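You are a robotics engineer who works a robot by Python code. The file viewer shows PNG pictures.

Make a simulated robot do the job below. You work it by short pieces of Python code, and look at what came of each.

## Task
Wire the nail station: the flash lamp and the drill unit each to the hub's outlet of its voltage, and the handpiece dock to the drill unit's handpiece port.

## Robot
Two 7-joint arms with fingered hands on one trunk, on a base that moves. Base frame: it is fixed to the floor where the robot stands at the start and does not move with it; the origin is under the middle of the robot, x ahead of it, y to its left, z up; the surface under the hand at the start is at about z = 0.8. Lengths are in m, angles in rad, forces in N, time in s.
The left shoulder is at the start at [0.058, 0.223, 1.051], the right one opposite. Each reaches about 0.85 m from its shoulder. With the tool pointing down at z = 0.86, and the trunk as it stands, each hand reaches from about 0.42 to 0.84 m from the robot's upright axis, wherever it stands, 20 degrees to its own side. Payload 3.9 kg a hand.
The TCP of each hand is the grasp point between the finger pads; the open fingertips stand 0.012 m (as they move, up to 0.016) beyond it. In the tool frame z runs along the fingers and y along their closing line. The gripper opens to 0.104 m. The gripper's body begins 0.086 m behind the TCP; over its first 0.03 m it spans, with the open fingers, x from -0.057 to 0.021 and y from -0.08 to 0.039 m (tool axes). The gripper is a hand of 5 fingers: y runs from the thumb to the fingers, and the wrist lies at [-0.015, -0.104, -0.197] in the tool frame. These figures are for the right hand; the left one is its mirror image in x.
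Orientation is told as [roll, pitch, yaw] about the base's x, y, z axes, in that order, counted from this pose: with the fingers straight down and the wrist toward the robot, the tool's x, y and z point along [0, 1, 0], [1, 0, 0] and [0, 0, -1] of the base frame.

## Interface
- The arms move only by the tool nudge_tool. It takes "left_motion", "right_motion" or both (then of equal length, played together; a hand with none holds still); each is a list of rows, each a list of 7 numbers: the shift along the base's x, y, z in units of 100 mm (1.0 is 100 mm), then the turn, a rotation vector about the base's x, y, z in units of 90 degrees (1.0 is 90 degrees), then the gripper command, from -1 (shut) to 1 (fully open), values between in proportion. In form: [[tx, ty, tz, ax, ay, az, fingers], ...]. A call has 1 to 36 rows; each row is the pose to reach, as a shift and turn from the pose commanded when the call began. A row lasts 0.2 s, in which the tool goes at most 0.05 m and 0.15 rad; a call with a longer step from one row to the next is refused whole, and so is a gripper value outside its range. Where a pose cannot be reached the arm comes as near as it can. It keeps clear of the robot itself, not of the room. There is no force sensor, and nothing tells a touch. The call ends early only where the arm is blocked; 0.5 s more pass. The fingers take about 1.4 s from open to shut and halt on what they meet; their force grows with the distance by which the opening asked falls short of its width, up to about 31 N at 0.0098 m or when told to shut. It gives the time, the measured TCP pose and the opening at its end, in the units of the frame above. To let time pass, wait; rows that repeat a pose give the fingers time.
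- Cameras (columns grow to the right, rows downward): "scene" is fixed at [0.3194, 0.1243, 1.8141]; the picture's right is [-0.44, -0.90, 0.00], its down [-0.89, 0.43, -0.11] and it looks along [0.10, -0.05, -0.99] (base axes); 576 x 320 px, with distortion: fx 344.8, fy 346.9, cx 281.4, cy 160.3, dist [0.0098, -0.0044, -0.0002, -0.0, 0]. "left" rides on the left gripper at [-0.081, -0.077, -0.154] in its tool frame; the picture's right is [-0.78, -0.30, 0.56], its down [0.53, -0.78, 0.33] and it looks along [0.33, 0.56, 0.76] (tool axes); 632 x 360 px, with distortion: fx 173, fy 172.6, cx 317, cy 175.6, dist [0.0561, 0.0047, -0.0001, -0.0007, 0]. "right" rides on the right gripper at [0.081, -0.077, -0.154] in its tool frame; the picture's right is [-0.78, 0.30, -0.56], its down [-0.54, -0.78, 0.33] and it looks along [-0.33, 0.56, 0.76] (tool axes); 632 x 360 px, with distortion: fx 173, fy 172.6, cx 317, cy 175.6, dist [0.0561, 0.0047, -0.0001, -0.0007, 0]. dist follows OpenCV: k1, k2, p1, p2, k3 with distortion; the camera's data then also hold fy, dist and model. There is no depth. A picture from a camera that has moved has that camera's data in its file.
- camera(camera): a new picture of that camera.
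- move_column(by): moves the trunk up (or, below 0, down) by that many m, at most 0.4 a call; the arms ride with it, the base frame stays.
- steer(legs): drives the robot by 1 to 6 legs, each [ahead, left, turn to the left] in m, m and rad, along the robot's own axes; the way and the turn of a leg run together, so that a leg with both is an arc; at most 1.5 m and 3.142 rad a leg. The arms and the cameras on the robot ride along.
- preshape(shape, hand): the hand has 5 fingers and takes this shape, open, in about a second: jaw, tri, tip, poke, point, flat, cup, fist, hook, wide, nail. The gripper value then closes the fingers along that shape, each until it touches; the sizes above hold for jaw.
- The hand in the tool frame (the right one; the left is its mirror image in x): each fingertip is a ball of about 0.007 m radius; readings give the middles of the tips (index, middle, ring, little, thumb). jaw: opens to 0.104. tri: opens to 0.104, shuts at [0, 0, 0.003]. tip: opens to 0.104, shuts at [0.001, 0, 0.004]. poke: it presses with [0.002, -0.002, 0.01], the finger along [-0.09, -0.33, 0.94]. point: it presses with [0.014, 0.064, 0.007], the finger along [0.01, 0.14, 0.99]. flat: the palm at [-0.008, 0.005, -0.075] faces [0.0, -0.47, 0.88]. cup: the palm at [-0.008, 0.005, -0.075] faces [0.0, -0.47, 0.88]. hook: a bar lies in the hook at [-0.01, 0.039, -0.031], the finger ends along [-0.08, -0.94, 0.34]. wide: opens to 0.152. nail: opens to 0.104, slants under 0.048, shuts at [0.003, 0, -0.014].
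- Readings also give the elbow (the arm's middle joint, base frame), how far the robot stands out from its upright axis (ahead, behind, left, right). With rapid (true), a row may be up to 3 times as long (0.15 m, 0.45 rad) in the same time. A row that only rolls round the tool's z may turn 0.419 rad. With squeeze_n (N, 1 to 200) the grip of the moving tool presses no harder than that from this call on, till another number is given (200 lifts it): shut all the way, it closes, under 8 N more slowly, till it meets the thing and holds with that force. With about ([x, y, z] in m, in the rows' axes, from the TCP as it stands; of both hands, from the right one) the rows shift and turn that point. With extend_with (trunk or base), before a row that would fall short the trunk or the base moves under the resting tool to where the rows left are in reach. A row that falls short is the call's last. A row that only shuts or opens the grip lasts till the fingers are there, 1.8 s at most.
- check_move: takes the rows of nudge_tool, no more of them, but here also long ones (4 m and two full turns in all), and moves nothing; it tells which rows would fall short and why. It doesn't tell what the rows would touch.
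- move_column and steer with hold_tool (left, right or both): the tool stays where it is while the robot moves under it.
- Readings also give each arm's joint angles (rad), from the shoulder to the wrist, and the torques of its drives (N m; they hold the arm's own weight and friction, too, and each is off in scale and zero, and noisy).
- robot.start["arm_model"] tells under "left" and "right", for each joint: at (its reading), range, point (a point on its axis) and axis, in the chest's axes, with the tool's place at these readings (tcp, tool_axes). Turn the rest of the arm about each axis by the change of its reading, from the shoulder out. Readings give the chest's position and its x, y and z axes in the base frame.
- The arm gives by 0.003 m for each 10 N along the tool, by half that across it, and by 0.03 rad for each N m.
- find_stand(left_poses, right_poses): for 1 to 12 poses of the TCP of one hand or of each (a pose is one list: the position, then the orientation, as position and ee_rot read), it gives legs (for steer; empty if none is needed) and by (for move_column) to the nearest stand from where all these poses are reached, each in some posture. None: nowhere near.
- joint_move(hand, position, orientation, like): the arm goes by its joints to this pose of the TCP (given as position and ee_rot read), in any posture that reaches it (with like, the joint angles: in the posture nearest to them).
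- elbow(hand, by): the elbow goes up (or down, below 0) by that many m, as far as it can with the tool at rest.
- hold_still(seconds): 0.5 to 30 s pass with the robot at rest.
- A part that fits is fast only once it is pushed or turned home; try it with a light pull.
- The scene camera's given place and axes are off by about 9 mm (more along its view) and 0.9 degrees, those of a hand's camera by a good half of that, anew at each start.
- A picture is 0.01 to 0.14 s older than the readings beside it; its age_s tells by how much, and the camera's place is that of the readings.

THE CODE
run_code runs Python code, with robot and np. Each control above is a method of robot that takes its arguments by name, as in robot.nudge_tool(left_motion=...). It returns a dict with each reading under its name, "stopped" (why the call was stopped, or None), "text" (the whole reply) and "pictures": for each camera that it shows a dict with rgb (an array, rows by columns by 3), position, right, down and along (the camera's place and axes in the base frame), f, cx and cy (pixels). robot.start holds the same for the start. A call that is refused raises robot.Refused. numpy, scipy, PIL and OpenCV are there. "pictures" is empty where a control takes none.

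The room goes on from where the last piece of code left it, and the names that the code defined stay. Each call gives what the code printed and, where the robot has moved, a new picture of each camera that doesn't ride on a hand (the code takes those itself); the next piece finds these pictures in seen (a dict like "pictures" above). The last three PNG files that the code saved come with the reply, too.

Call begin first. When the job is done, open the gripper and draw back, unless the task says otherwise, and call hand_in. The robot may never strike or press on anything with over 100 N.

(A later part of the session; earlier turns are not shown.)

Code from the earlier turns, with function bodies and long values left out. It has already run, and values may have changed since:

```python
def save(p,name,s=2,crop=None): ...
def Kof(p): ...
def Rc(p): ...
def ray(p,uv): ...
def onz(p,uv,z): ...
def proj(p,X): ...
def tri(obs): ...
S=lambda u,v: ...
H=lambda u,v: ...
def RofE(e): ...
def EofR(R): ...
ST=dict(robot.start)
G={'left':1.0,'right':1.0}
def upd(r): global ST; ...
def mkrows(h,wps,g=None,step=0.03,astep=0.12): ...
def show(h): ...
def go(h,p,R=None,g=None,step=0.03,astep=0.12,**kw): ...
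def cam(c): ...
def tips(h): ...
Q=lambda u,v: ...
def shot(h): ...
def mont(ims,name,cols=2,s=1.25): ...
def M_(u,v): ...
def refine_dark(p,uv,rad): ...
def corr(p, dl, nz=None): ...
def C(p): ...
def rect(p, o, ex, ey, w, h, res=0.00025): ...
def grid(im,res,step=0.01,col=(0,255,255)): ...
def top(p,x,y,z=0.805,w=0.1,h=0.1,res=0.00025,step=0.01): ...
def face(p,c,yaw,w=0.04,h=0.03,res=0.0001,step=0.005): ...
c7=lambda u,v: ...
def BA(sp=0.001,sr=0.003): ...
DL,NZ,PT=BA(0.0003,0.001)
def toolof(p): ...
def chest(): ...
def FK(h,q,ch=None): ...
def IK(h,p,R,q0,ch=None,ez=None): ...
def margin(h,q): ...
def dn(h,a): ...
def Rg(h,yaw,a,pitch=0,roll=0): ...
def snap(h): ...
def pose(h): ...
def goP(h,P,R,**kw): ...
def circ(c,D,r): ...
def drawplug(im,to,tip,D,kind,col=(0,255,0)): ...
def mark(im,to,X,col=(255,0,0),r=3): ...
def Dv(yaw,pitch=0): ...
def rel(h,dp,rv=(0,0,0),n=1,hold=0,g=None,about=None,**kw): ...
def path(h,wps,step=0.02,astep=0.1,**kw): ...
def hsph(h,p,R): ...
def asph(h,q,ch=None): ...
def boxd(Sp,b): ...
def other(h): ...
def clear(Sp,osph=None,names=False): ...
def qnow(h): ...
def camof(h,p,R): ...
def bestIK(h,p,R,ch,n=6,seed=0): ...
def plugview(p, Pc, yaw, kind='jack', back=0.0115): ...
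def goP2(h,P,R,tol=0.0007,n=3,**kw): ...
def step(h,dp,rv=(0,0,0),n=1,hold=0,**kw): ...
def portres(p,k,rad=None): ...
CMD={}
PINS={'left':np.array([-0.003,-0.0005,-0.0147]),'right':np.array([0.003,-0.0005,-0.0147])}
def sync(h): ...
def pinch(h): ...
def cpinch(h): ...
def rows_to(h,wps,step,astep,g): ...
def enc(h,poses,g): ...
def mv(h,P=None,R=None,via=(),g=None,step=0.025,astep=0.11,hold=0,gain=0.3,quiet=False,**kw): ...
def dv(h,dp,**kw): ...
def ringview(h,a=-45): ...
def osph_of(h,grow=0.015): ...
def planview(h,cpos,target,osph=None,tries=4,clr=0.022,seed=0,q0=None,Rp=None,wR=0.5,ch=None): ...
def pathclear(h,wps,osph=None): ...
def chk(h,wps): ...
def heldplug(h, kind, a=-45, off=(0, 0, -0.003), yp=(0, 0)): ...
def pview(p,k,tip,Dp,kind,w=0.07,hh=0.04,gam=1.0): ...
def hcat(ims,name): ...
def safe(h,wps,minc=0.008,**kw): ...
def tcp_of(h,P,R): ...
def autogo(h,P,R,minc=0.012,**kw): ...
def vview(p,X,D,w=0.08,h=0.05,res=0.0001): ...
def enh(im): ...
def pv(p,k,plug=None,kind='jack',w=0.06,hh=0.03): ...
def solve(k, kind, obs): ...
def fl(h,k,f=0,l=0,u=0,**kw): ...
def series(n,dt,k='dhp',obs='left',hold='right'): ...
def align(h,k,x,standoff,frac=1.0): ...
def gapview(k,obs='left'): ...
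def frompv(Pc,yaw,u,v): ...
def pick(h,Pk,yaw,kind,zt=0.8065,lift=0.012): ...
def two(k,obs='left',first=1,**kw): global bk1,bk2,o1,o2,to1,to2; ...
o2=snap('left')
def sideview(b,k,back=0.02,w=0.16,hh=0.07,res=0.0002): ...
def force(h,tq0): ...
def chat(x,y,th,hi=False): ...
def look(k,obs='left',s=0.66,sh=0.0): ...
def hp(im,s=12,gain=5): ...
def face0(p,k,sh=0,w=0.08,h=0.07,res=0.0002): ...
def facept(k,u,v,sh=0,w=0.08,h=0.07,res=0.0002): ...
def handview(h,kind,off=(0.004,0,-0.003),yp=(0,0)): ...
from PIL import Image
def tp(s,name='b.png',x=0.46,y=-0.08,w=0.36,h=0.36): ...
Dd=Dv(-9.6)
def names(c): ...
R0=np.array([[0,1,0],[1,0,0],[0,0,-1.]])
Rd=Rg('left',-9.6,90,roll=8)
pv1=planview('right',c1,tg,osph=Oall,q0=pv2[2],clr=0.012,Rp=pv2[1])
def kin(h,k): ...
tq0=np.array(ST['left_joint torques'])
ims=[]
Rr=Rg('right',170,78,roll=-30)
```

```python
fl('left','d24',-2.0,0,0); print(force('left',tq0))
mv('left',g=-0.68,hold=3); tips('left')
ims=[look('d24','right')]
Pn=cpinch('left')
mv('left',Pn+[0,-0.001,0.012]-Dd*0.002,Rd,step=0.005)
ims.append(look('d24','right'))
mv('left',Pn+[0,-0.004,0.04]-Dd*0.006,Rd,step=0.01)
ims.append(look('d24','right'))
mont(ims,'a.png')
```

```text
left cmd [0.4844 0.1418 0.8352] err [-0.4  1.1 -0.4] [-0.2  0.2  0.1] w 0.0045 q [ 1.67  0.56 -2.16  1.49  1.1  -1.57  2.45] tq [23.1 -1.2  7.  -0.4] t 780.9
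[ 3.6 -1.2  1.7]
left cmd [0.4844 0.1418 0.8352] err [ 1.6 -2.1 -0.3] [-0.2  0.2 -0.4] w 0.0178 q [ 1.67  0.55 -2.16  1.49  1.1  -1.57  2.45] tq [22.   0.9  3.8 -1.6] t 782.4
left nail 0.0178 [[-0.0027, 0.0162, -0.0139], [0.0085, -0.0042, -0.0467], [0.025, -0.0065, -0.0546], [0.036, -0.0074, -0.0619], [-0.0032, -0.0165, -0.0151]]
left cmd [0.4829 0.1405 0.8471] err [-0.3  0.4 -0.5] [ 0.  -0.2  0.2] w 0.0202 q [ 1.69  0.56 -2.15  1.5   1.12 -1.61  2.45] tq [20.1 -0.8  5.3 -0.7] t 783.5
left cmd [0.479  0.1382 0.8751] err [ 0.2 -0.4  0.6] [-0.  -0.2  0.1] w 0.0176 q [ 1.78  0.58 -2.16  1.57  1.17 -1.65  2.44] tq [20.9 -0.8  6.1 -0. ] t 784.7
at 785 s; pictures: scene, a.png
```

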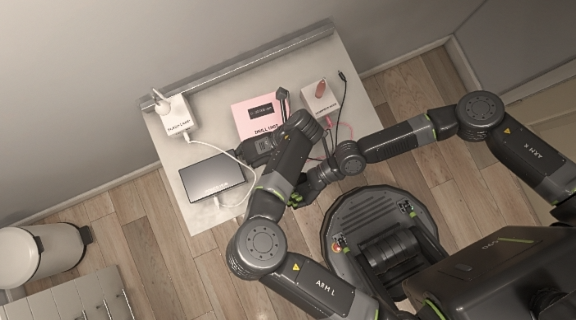

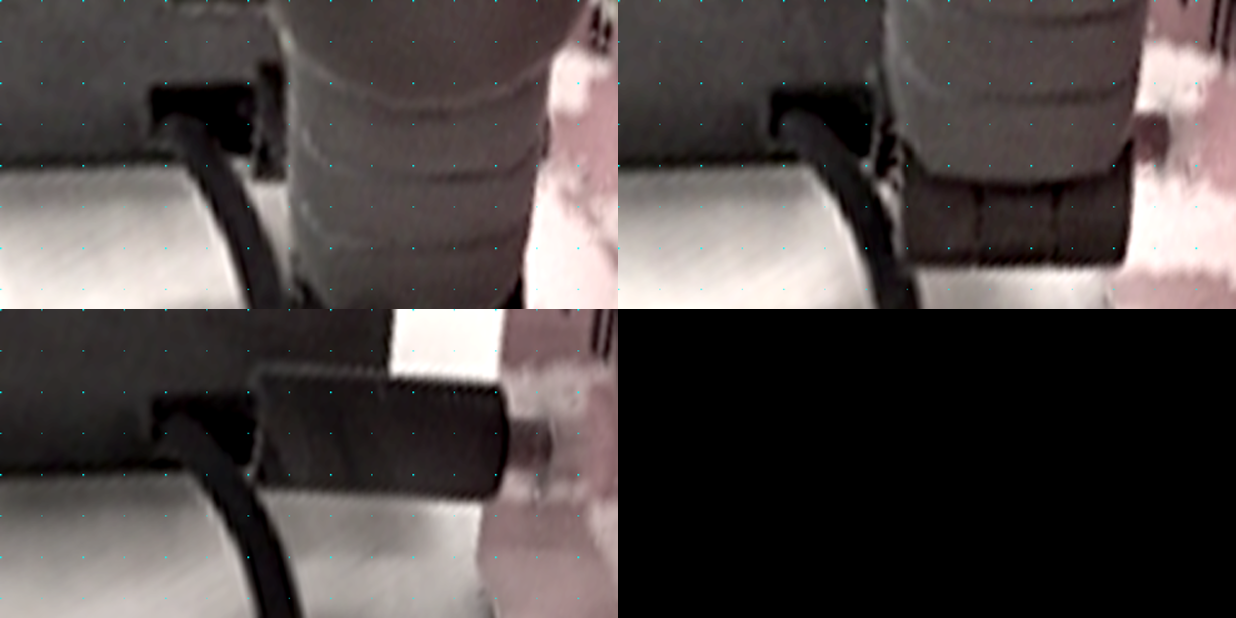

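```python
mv('left',np.array([0.455,0.16,0.96]),Rg('left',-9.6,90),step=0.02)
mv('left',np.array([0.44,0.27,1.0]),Rg('left',-9.6,90),step=0.025)
two('d24','right',1,kind='barrel')
s=cam('scene'); tp(s,x=0.50,y=0.1,w=0.6,h=0.4)
Image.fromarray(np.rot90(o2['rgb'],2)).resize((1580,900),Image.LANCZOS).save('c.png')
```

```text
left cmd [0.455 0.16  0.96 ] err [-1.2  1.9  0.3] [0.2 0.1 0.2] w 0.0176 q [ 1.98  0.77 -2.09  1.72  1.3  -1.71  2.29] tq [18.5 -2.6  7.3 -0.7] t 786.1
left cmd [0.44 0.27 1.  ] err [0.3 1.9 0.4] [-0.1  0.2  0.1] w 0.0176 q [ 2.07  1.03 -2.09  1.7   1.19 -1.69  2.  ] tq [16.2 -3.9  7.2 -0.8] t 787.7
via [0. 0. 0.] 0 clear 0.012
port expected [[642. 187.]] [[641. 187.]]
left nail 0.0176 [[-0.0034, 0.0161, -0.013], [0.0085, -0.0042, -0.0467], [0.025, -0.0065, -0.0546], [0.036, -0.0074, -0.0619], [-0.0032, -0.0165, -0.0151]]
at 789 s; pictures: scene, a.png, b.png, c.png
```

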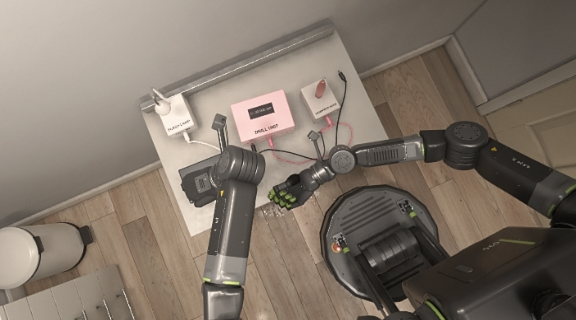

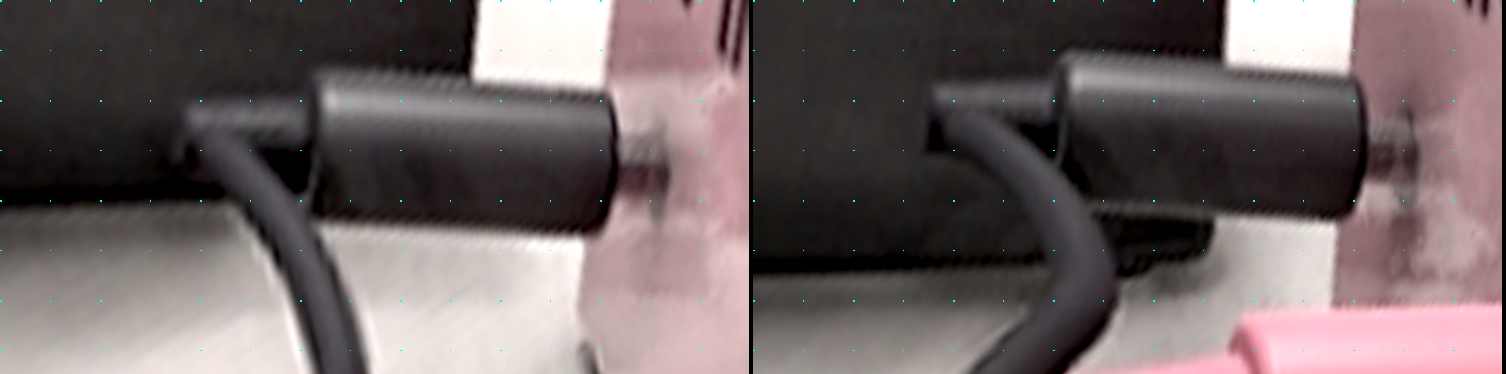

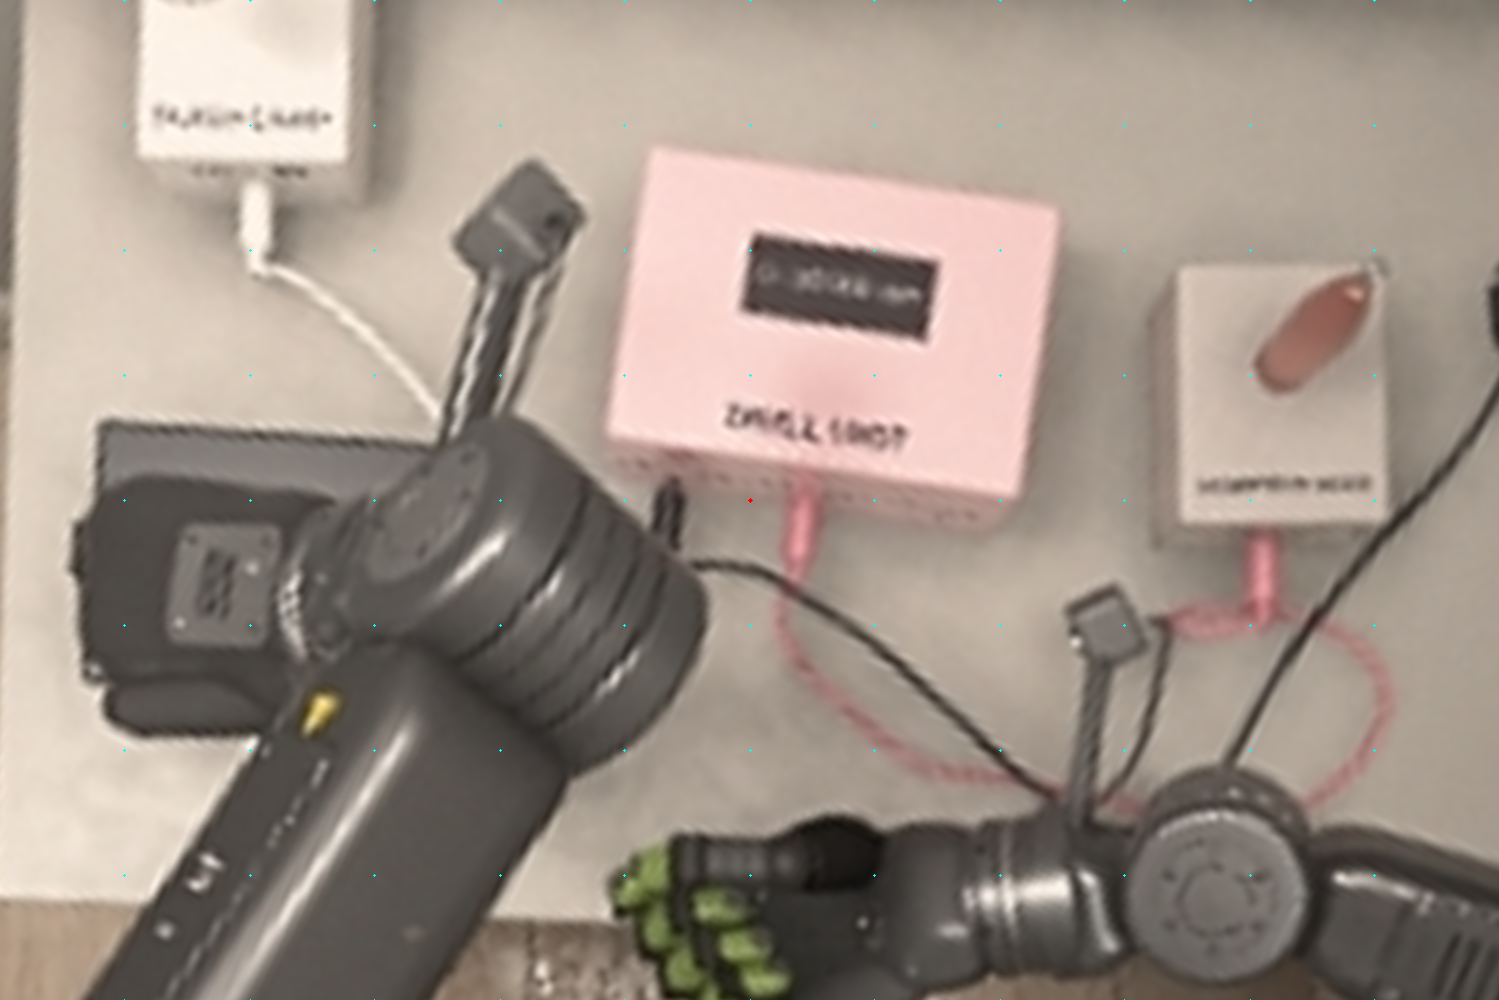

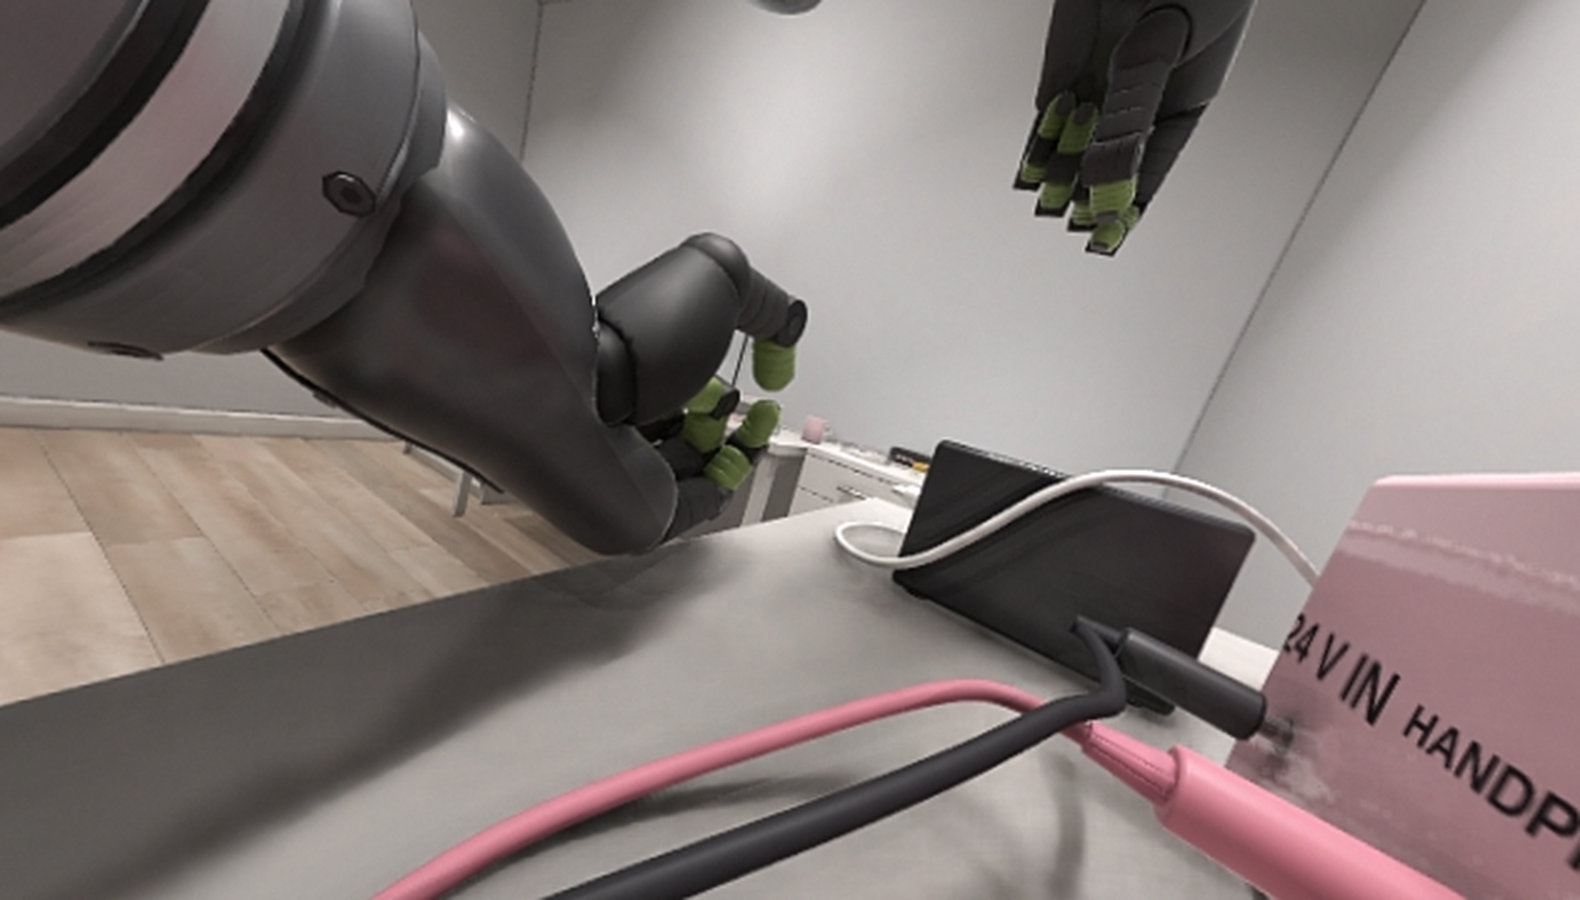

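```python
PT['d24']=PT['d24']+Dd*0.0015
wps=[(np.array([0.31,0.08,0.92]),pv1[1]),(np.array([0.28,-0.06,0.97]),pv1[1])]
print(chk('right',wps),pathclear('right',wps,osph_of('left')))
mv('right',*wps[0],step=0.02); mv('right',*wps[1],step=0.03)
TIPR=np.array([0.0,-0.0005,0.0035])
Ppl=PT['d24']-Dd*0.0215+[0,0,0.002]
from scipy.spatial.transform import Rotation as Rot_
def Rdown(yaw): return Rot_.from_euler('z',yaw,degrees=True).as_matrix()@R0
Ptop=PT['d24']+Dd*0.065; Ptop[2]=0.89
for (bx,by) in [(-0.05,0.03),(-0.09,0.03),(-0.09,-0.03),(-0.05,0.1)]:
    ch=chat(bx,by,0,hi=True)
    for ro in (-12,0,12):
        Rr=Rg('right',-9.6,-42,roll=ro)
        b=bestIK('right',Ppl-Rr@TIPR,Rr,ch,n=4)
        print(bx,by,ro,b[0] if b else None, clear(asph('right',b[0][1],ch),None,True) if b else '')
    b=bestIK('left',Ptop+[0,0,0.01],Rdown(-53),ch,n=4); print('  left',b[0],clear(asph('left',b[0][1],ch),None,True))
```

```text
every row is in reach
path clearance {'table': (0.021, 4), 'dock': (0.026, 8), 'wcord': (0.023, 0)}
True 0.021
right cmd [0.31 0.08 0.92] err [0.7 1.  0.3] [ 0.3  0.1 -0.3] w 0.0057 q [ 1.5   0.06 -1.98  1.65  2.07  0.01  2.79] tq [12.3 -1.3  7.4  1.1] t 790.1
right cmd [ 0.28 -0.06  0.97] err [0.2 0.  0.2] [0.1 0.1 0.1] w 0.0057 q [ 1.66  0.5  -2.04  2.11  2.07  0.    2.75] tq [11.2 -0.6  6.8  1.6] t 791.7
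-0.05 0.03 -12 (0.5, array([ 1.23,  0.09, -1.57,  1.55,  0.4 , -1.08, -0.09]), array([ 0.28, -0.2 ,  1.02])) {'table': (0.022, 0), 'hub': (-0.007, 3), 'drill': (0.015, 0), 'plugA': (0.016, 2), 'wcord': (-0.006, 4), 'wcord2': (0.009, 3)}
-0.05 0.03 0 (0.59, array([ 1.18,  0.19, -1.57,  1.62,  0.24, -0.92,  0.09]), array([ 0.27, -0.24,  1.  ])) {'table': (0.02, 0), 'hub': (0.004, 1), 'drill': (0.01, 0), 'plugA': (0.004, 2), 'wcord': (0.004, 4), 'wcord2': (0.025, 3)}
-0.05 0.03 12 (0.67, array([ 1.12,  0.27, -1.57,  1.66,  0.01, -0.76,  0.33]), array([ 0.26, -0.26,  0.99])) {'table': (0.022, 0), 'hub': (0.01, 1), 'drill': (0.009, 0), 'plugA': (-0.003, 2), 'wcord': (0.014, 4)}
  left (0.92, array([ 1.57,  0.51, -1.63,  1.21,  1.74, -0.85, -0.3 ]), array([0.27, 0.4 , 1.13])) {'drill': (-0.002, 0)}
-0.09 0.03 -12 (0.47, array([ 1.27,  0.07, -1.57,  1.39,  0.47, -0.97, -0.16]), array([ 0.25, -0.2 ,  1.03])) {'table': (0.023, 0), 'hub': (-0.003, 3), 'drill': (0.008, 0), 'plugA': (0.013, 2), 'wcord': (0.001, 4), 'wcord2': (0.015, 3)}
-0.09 0.03 0 (0.56, array([ 1.22,  0.16, -1.57,  1.47,  0.31, -0.81,  0.04]), array([ 0.24, -0.23,  1.01])) {'table': (0.021, 0), 'hub': (0.005, 1), 'drill': (0.01, 0), 'plugA': (0.004, 2), 'wcord': (0.005, 4), 'wcord2': (0.025, 3)}
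-0.09 0.03 12 (0.64, array([ 1.16,  0.23, -1.57,  1.52,  0.07, -0.65,  0.31]), array([ 0.23, -0.25,  1.  ])) {'table': (0.021, 0), 'hub': (0.004, 1), 'drill': (0.016, 0), 'plugA': (-0.001, 2), 'wcord': (0.007, 4), 'wcord2': (0.026, 1)}
  left (0.79, array([ 1.53,  0.39, -1.54,  0.93,  1.79, -0.93, -0.48]), array([0.25, 0.36, 1.11])) {'drill': (-0.003, 0)}
-0.09 -0.03 -12 (0.28, array([ 1.27, -0.12, -1.57,  1.18,  0.48, -0.95, -0.17]), array([ 0.24, -0.19,  1.03])) {'table': (0.022, 0), 'hub': (-0.003, 3), 'drill': (0.009, 0), 'plugA': (0.013, 2), 'wcord': (0.0, 4), 'wcord2': (0.014, 3)}
-0.09 -0.03 0 (0.38, array([ 1.22, -0.02, -1.57,  1.29,  0.31, -0.81,  0.04]), array([ 0.24, -0.23,  1.01])) {'table': (0.02, 0), 'hub': (0.006, 1), 'drill': (0.009, 0), 'plugA': (0.004, 2), 'wcord': (0.005, 4), 'wcord2': (0.026, 3)}
-0.09 -0.03 12 (0.46, array([ 1.16,  0.06, -1.57,  1.35,  0.07, -0.67,  0.31]), array([ 0.23, -0.25,  1.  ])) {'table': (0.018, 0), 'hub': (0.012, 1), 'drill': (0.009, 0), 'plugA': (-0.007, 2), 'wcord': (0.014, 4)}
  left (0.79, array([ 1.63,  0.48, -1.78,  0.93,  2.08, -0.86, -0.65]), array([0.24, 0.33, 1.14])) {'drill': (-0.004, 0)}
-0.05 0.1 -12 (0.71, array([ 1.25,  0.3 , -1.59,  1.72,  0.41, -1.04, -0.09]), array([ 0.28, -0.2 ,  1.03])) {'table': (0.023, 0), 'hub': (-0.006, 3), 'drill': (0.011, 0), 'plugA': (0.016, 2), 'wcord': (-0.003, 4), 'wcord2': (0.01, 3)}
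-0.05 0.1 0 (0.73, array([ 1.16,  0.4 , -1.55,  1.78,  0.25, -0.87,  0.06]), array([ 0.26, -0.23,  1.01])) {'table': (0.02, 0), 'hub': (0.004, 1), 'drill': (0.013, 0), 'plugA': (0.004, 2), 'wcord': (0.003, 4), 'wcord2': (0.025, 3)}
-0.05 0.1 12 (0.71, array([ 1.07,  0.47, -1.51,  1.8 ,  0.03, -0.7 ,  0.26]), array([ 0.24, -0.25,  0.99])) {'table': (0.022, 0), 'hub': (0.008, 1), 'drill': (0.012, 0), 'plugA': (-0.002, 2), 'wcord': (0.012, 4), 'wcord2': (0.03, 1)}
  left (0.76, array([ 1.56,  0.36, -1.61,  1.15,  1.64, -0.85, -0.17]), array([0.29, 0.42, 1.12])) {'drill': (-0.001, 0)}
at 792 s; pictures: scene
```

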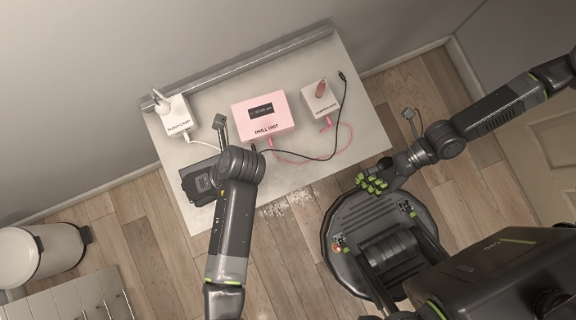

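```python
Rp=Rg('right',-9.6,-42,roll=4)
wps=[(np.array([0.37,-0.13,1.0]),Rp)]
print(chk('right',wps),pathclear('right',wps,osph_of('left')))
```

```text
right hand would fall short: row 5, 6, 7, 8 (row 5: joint 5, 7 at its end (1 is at the shoulder); short by 0.012 m and 0.192 rad; another posture of the arm reaches the last pose; with extend_with the robot looks for a place from which the rows are in reach)
path clearance {}
False 0.03
at 792 s; pictures: scene
```

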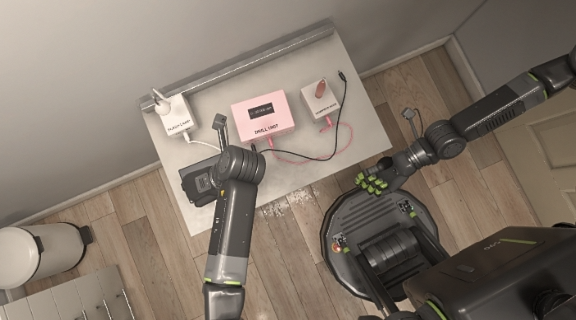

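```python
for via in ([(np.array([0.33,-0.3,1.0]),Rdown(15))],[(np.array([0.33,-0.2,1.0]),Rdown(60))],[(np.array([0.33,-0.5,1.03]),Rdown(15))]):
    w=via+[(np.array([0.37,-0.18,1.0]),Rp)]
    print(chk('right',w),pathclear('right',w,osph_of('left')))
```

```text
right hand would fall short: row 12, 13, 14 (row 12: joint 5, 7 at its end (1 is at the shoulder); short by 0.007 m and 1.326 rad; another posture of the arm reaches the last pose; with extend_with the robot looks for a place from which the rows are in reach)
path clearance {}
False 0.03
right hand would fall short: row 12, 13, 14 (row 12: joint 5, 7 at its end (1 is at the shoulder); short by 0.006 m and 1.606 rad; another posture of the arm reaches the last pose; with extend_with the robot looks for a place from which the rows are in reach)
path clearance {}
False 0.03
right hand would fall short: row 12, 13, 14 (row 12: joint 5, 7 at its end (1 is at the shoulder); short by 0.015 m and 1.326 rad; another posture of the arm reaches the last pose; with extend_with the robot looks for a place from which the rows are in reach)
path clearance {}
False 0.03
at 792 s; pictures: scene
```

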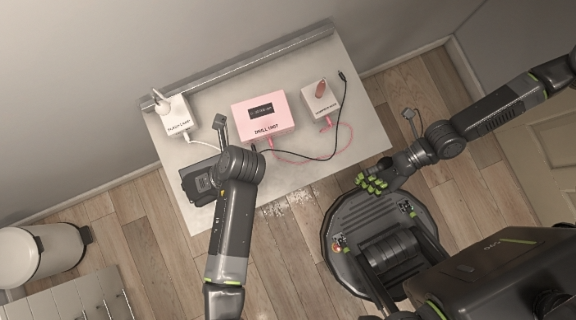

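```python
w=[(np.array([0.32,-0.36,1.06]),CMD['right'][1])]
print(chk('right',w),pathclear('right',w,osph_of('left')))
ch=chat(*ST['robot x, y, heading'],hi=True)
b=bestIK('right',np.array([0.40,-0.36,1.05]),Rp,ch,n=4); print(b[0])
```

```text
every row is in reach
path clearance {}
True 0.03
(0.15, array([ 1.03,  1.14, -0.71,  2.36, -2.01,  1.01,  2.65]), array([ 0.11, -0.69,  1.07]))
at 792 s; pictures: scene
```

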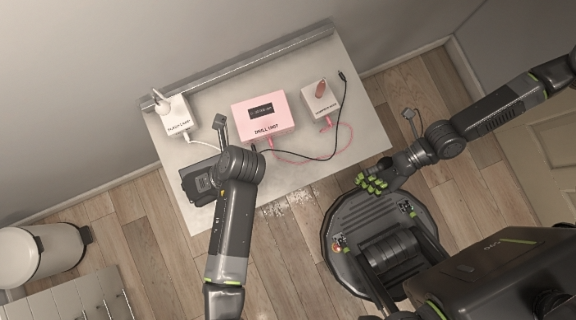

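```python
mv('right',*w[0],step=0.04)
try:
    r=robot.joint_move(hand='right',position=[0.47,-0.40,1.05],orientation=list(map(float,EofR(Rp))),like=[1.4,0.9,-1.4,2.0,0.6,-0.9,-0.1])
    upd(r); sync('right'); print(r['stopped']); show('right')
except robot.Refused as e: print('refused',e)
print(CMD['right'][1],Rp)
```

```text
right cmd [ 0.32 -0.36  1.06] err [-1.6 -2.   0.7] [ 0.2 -0.   0.2] w 0.0057 q [ 1.37  1.4  -1.4   2.01  2.64 -1.07  2.06] tq [6.2 2.3 6.5 0.8] t 794.6
None
right p [ 0.4702 -0.3991  1.0506] e [-0.84  -0.072  1.406] w 0.0057 q [1.115, 1.168, -0.869, 2.089, 1.283, -0.822, -0.766] elb [0.1098, -0.6922, 1.0989] t 798.4
[[-0.6492  0.1618  0.7432]
 [ 0.1609  0.9842 -0.0737]
 [-0.7434  0.0717 -0.665 ]] [[-0.6511  0.1664  0.7405]
 [ 0.1627  0.9836 -0.0779]
 [-0.7413  0.0698 -0.6675]]
at 798 s; pictures: scene
```

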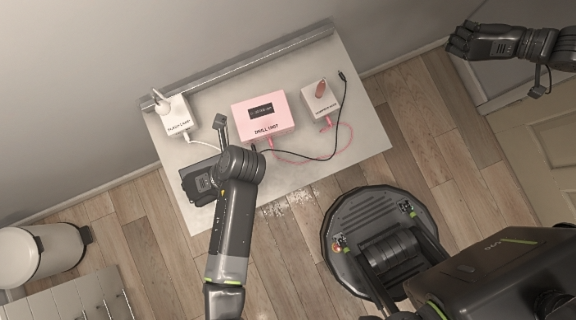

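```python
r=robot.preshape(shape='tip',hand='right'); upd(r); G['right']=1; PINS['right']=TIPR.copy(); sync('right')
r=robot.preshape(shape='poke',hand='left'); upd(r); G['left']=1; PINS['left']=np.array([-0.002,-0.002,0.01]); sync('left')
tips('left')
w=[(np.array([0.41,-0.36,1.02]),Rp)]
print(chk('right',w))
mv('right',*w[0],g=-0.55,step=0.02); tips('right')
w=[(np.array([0.47,0.16,1.0]),Rdown(-53))]
print(chk('left',w),pathclear('left',w,osph_of('right')))
```

```text
left poke 0.0001 [[-0.0025, 0.0063, 0.0051], [0.0087, -0.0035, -0.0453], [0.0244, -0.007, -0.0491], [0.0388, -0.0083, -0.0554], [-0.0104, -0.0004, -0.0402]]
every row is in reach
True
right cmd [ 0.41 -0.36  1.02] err [-2.1  0.  -1.4] [-0.4 -0.  -0.4] w 0.0248 q [ 1.01  1.19 -0.88  2.36  0.98 -0.86 -0.44] tq [7.8 5.1 6.4 0.9] t 802.5
right tip 0.0248 [[-0.0002, 0.0179, 0.0035], [-0.0089, -0.004, -0.0466], [-0.0255, -0.0071, -0.0552], [-0.0357, -0.0077, -0.0619], [0.0004, -0.0206, 0.003]]
every row is in reach
path clearance {}
True 0.03
at 803 s; pictures: scene
```

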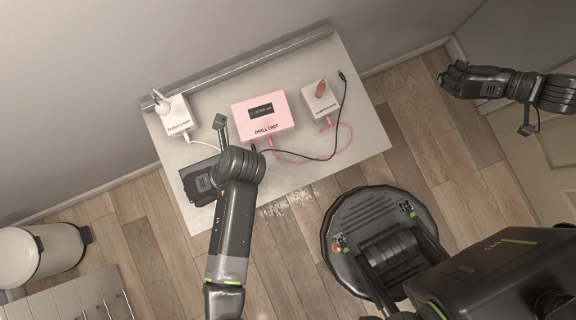

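```python
mv('left',*w[0],step=0.03)
r=robot.steer(legs=[[0.0,0.26,0]]); upd(r); sync('left'); sync('right'); print(r['stopped'],ST['robot x, y, heading'],pinch('left'),pinch('right'))
Ppl=PT['d24']-Dd*0.0215+[0,0,0.002]
Ptop=PT['d24']+Dd*0.065; Ptop[2]=0.889
zr=Rp[:,2]
wr=[(Ppl-zr*0.12+[0,-0.01,0],Rp),(Ppl-zr*0.04,Rp),(Ppl,Rp),(Ppl+Dd*0.008,Rp)]
print(chk('right',wr),pathclear('right',wr,osph_of('left')))
wl=[(Ptop+[-0.03,0.03,0.09],Rdown(-53)),(Ptop+[0,0,0.02],Rdown(-53))]
print(chk('left',wl),pathclear('left',wl,osph_of('right')))
```

```text
left cmd [0.47 0.16 1.  ] err [-1.5 -1.2  0.3] [ 0.1  0.4 -0.3] w 0.0001 q [ 1.92  1.11 -1.83  1.47  2.09 -1.07 -0.69] tq [17.4 -3.1  8.7 -0.4] t 807.5
None [-0.0474, 0.0809, 0.006] [0.4694 0.419  0.999 ] [ 0.4088 -0.1016  1.018 ]
every row is in reach
path clearance {'wcord': (0.004, 1), 'hub': (0.004, 1), 'plugA': (0.002, 2), 'wcord2': (0.027, 1), 'table': (0.021, 0), 'drill': (0.004, 0)}
True 0.002
every row is in reach
path clearance {'drill': (0.018, 0)}
True 0.018
at 810 s; pictures: scene
```

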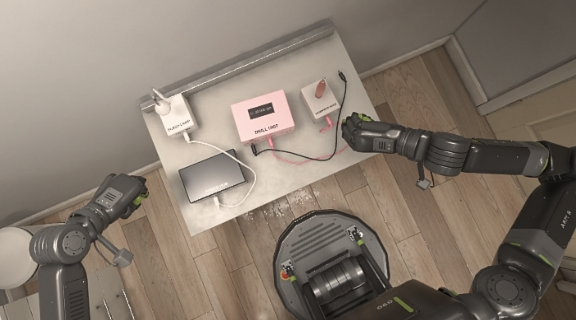

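```python
mv('left',*wl[0],step=0.03); mv('left',*wl[1],step=0.015)
pl=snap('left')
Image.fromarray(pl['rgb']).resize((1580,900),Image.LANCZOS).save('a.png')
Image.fromarray(top(pl,Ppl[0],Ppl[1],z=0.831,w=0.16,h=0.12,res=0.00015,step=0.01)).save('b.png')
print(Ppl)
```

```text
left cmd [0.5374 0.1563 0.979 ] err [-0.7 -2.4  1.3] [ 0.2 -0.1  0. ] w 0.0001 q [ 1.86  0.5  -1.87  1.35  1.92 -0.8  -0.19] tq [22.1 -1.   8.7 -1. ] t 813.1
left cmd [0.5674 0.1263 0.909 ] err [-0.  -3.   0.2] [ 0.3 -0.1 -0.1] w 0.0001 q [ 1.72  0.36 -1.88  1.14  1.93 -0.73 -0.27] tq [23.4 -0.2  7.6  0. ] t 814.7
[0.4821 0.1408 0.8311]
at 815 s; pictures: scene, a.png, b.png
```

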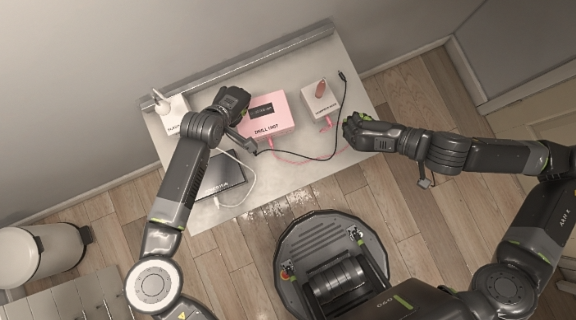

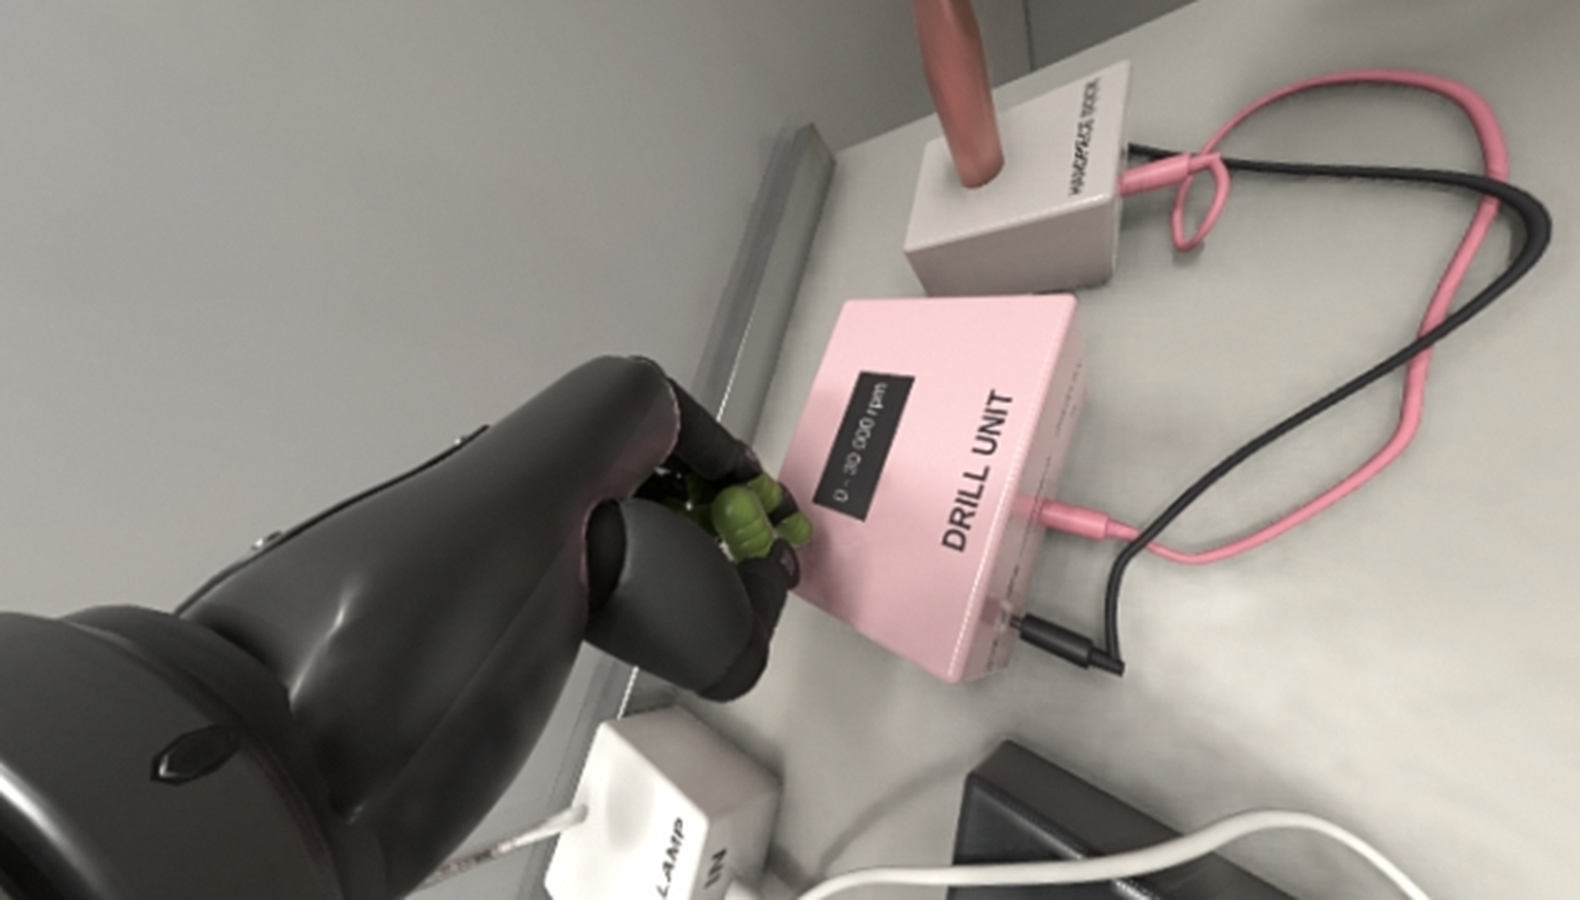

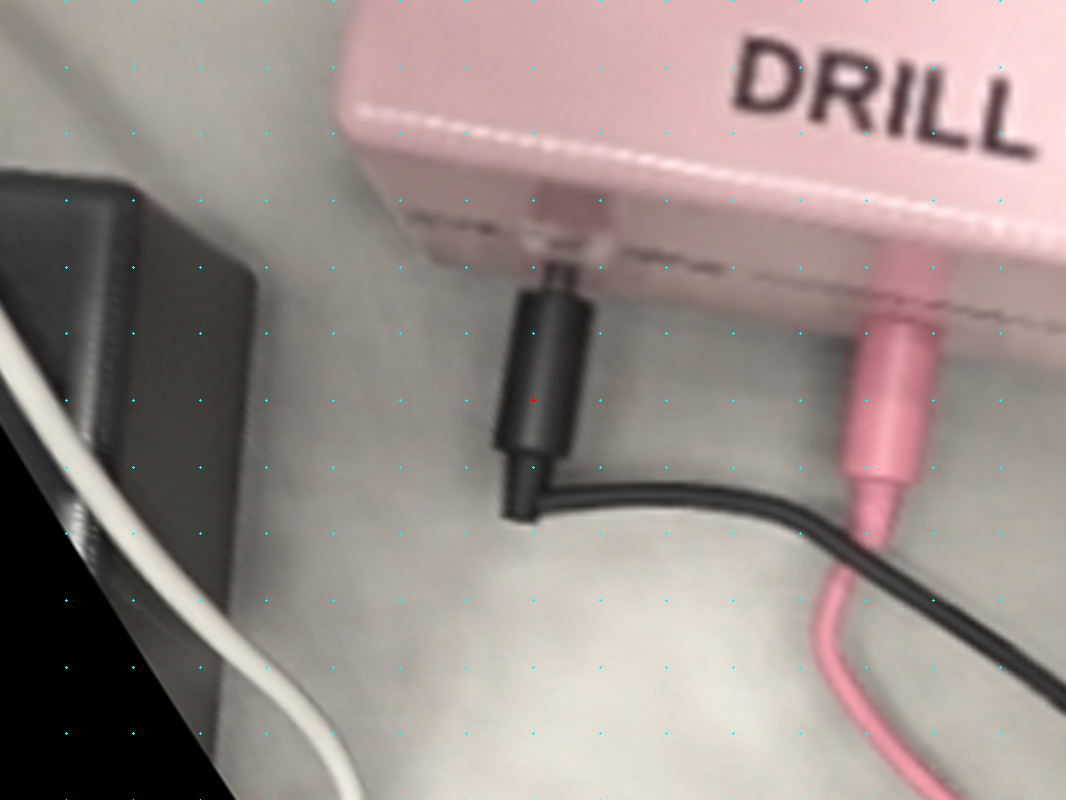

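```python
Ppl=Ppl+[0,-0.001,0]
wr=[(Ppl-zr*0.12+[0,-0.01,0],Rp),(Ppl-zr*0.035,Rp),(Ppl,Rp)]
print(chk('right',wr),pathclear('right',wr,osph_of('left')))
mv('right',*wr[0],step=0.03); mv('right',*wr[1],step=0.012)
pl=snap('left'); pr=snap('right')
Image.fromarray(pr['rgb']).resize((1580,900),Image.LANCZOS).save('a.png')
Image.fromarray(top(pl,Ppl[0]-0.01,Ppl[1],z=0.831,w=0.16,h=0.12,res=0.00015,step=0.01)).save('b.png')
```

```text
every row is in reach
path clearance {'wcord': (0.004, 1), 'hub': (0.005, 1), 'plugA': (0.002, 2), 'drill': (0.012, 0), 'wcord2': (0.027, 1), 'table': (0.021, 0)}
True 0.002
right cmd [0.3933 0.1391 0.9112] err [ 1.7 -2.2  0.9] [0.2 0.1 0. ] w 0.0244 q [ 0.88  0.34 -1.2   2.14  0.18 -1.25 -0.16] tq [10.8 -1.   5.8  4.8] t 817.7
right cmd [0.4562 0.1425 0.8544] err [-1.7 -0.6 -0.7] [0.1 0.1 0.1] w 0.0244 q [ 0.87  0.34 -1.23  1.86  0.18 -0.97 -0.19] tq [11.2 -2.   6.   4.8] t 819.6
at 820 s; pictures: scene, a.png, b.png
```

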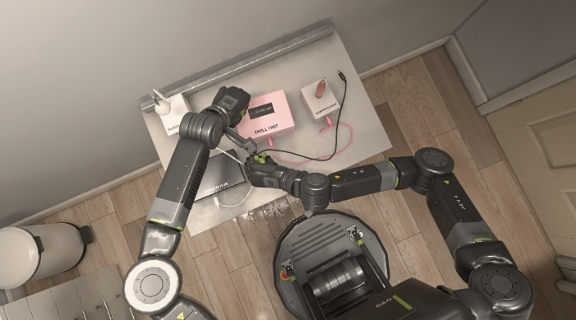

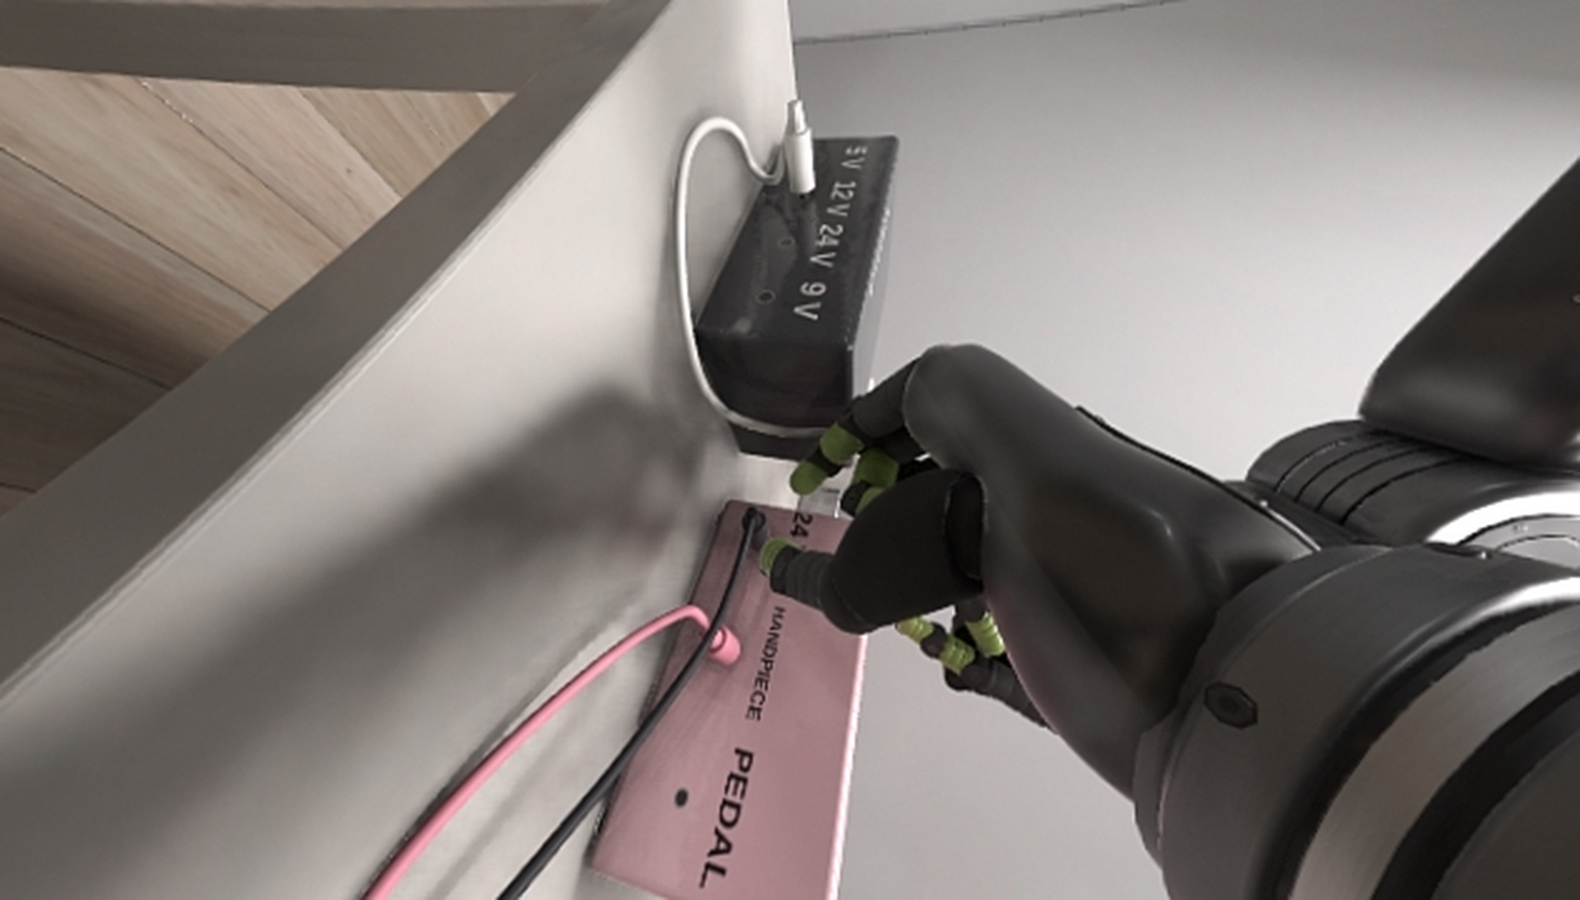

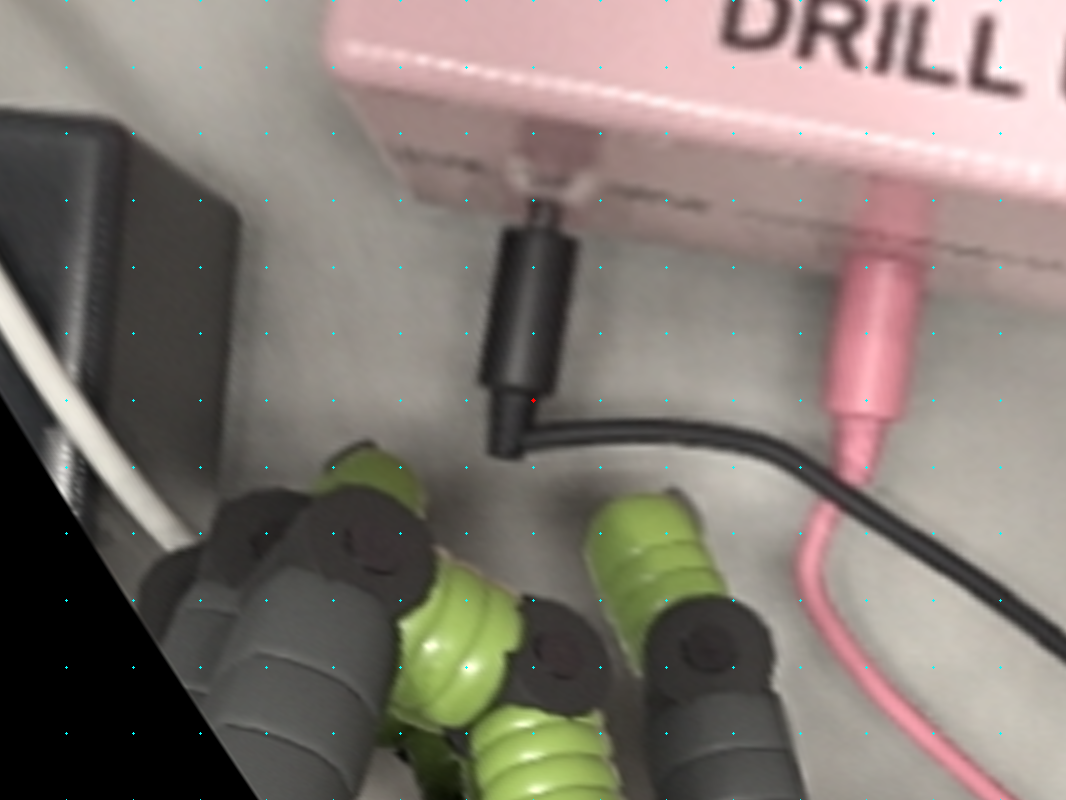

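```python
Ppl=Ppl+[0,0.001,0]
mv('right',Ppl-Dd*0.004+[0,0,0.016],Rp,step=0.008)
mv('right',Ppl,Rp,step=0.005,hold=1)
pl=snap('left'); pr=snap('right')
Image.fromarray(np.rot90(pr['rgb'],1)[210:420,100:300]).resize((800,840),Image.LANCZOS).save('a.png')
Image.fromarray(top(pl,Ppl[0],Ppl[1],z=0.831,w=0.12,h=0.1,res=0.00015,step=0.01)).save('b.png')
kin('right','d24')
```

```text
right cmd [0.4782 0.1414 0.8471] err [-0.8  0.1  0.3] [ 0.2 -0.   0.1] w 0.0244 q [ 0.89  0.33 -1.23  1.78  0.21 -0.91 -0.21] tq [11.8 -1.5  6.3  5.4] t 820.7
right cmd [0.4821 0.1408 0.8311] err [-0.7  0.1 -0.2] [0.1 0.  0.1] w 0.0248 q [ 0.87  0.32 -1.23  1.74  0.18 -0.86 -0.21] tq [11.2 -2.1  5.7  4.8] t 821.9
tips mid f/l/u mm [-22.1   1.4   1.7]
at 822 s; pictures: scene, a.png, b.png
```

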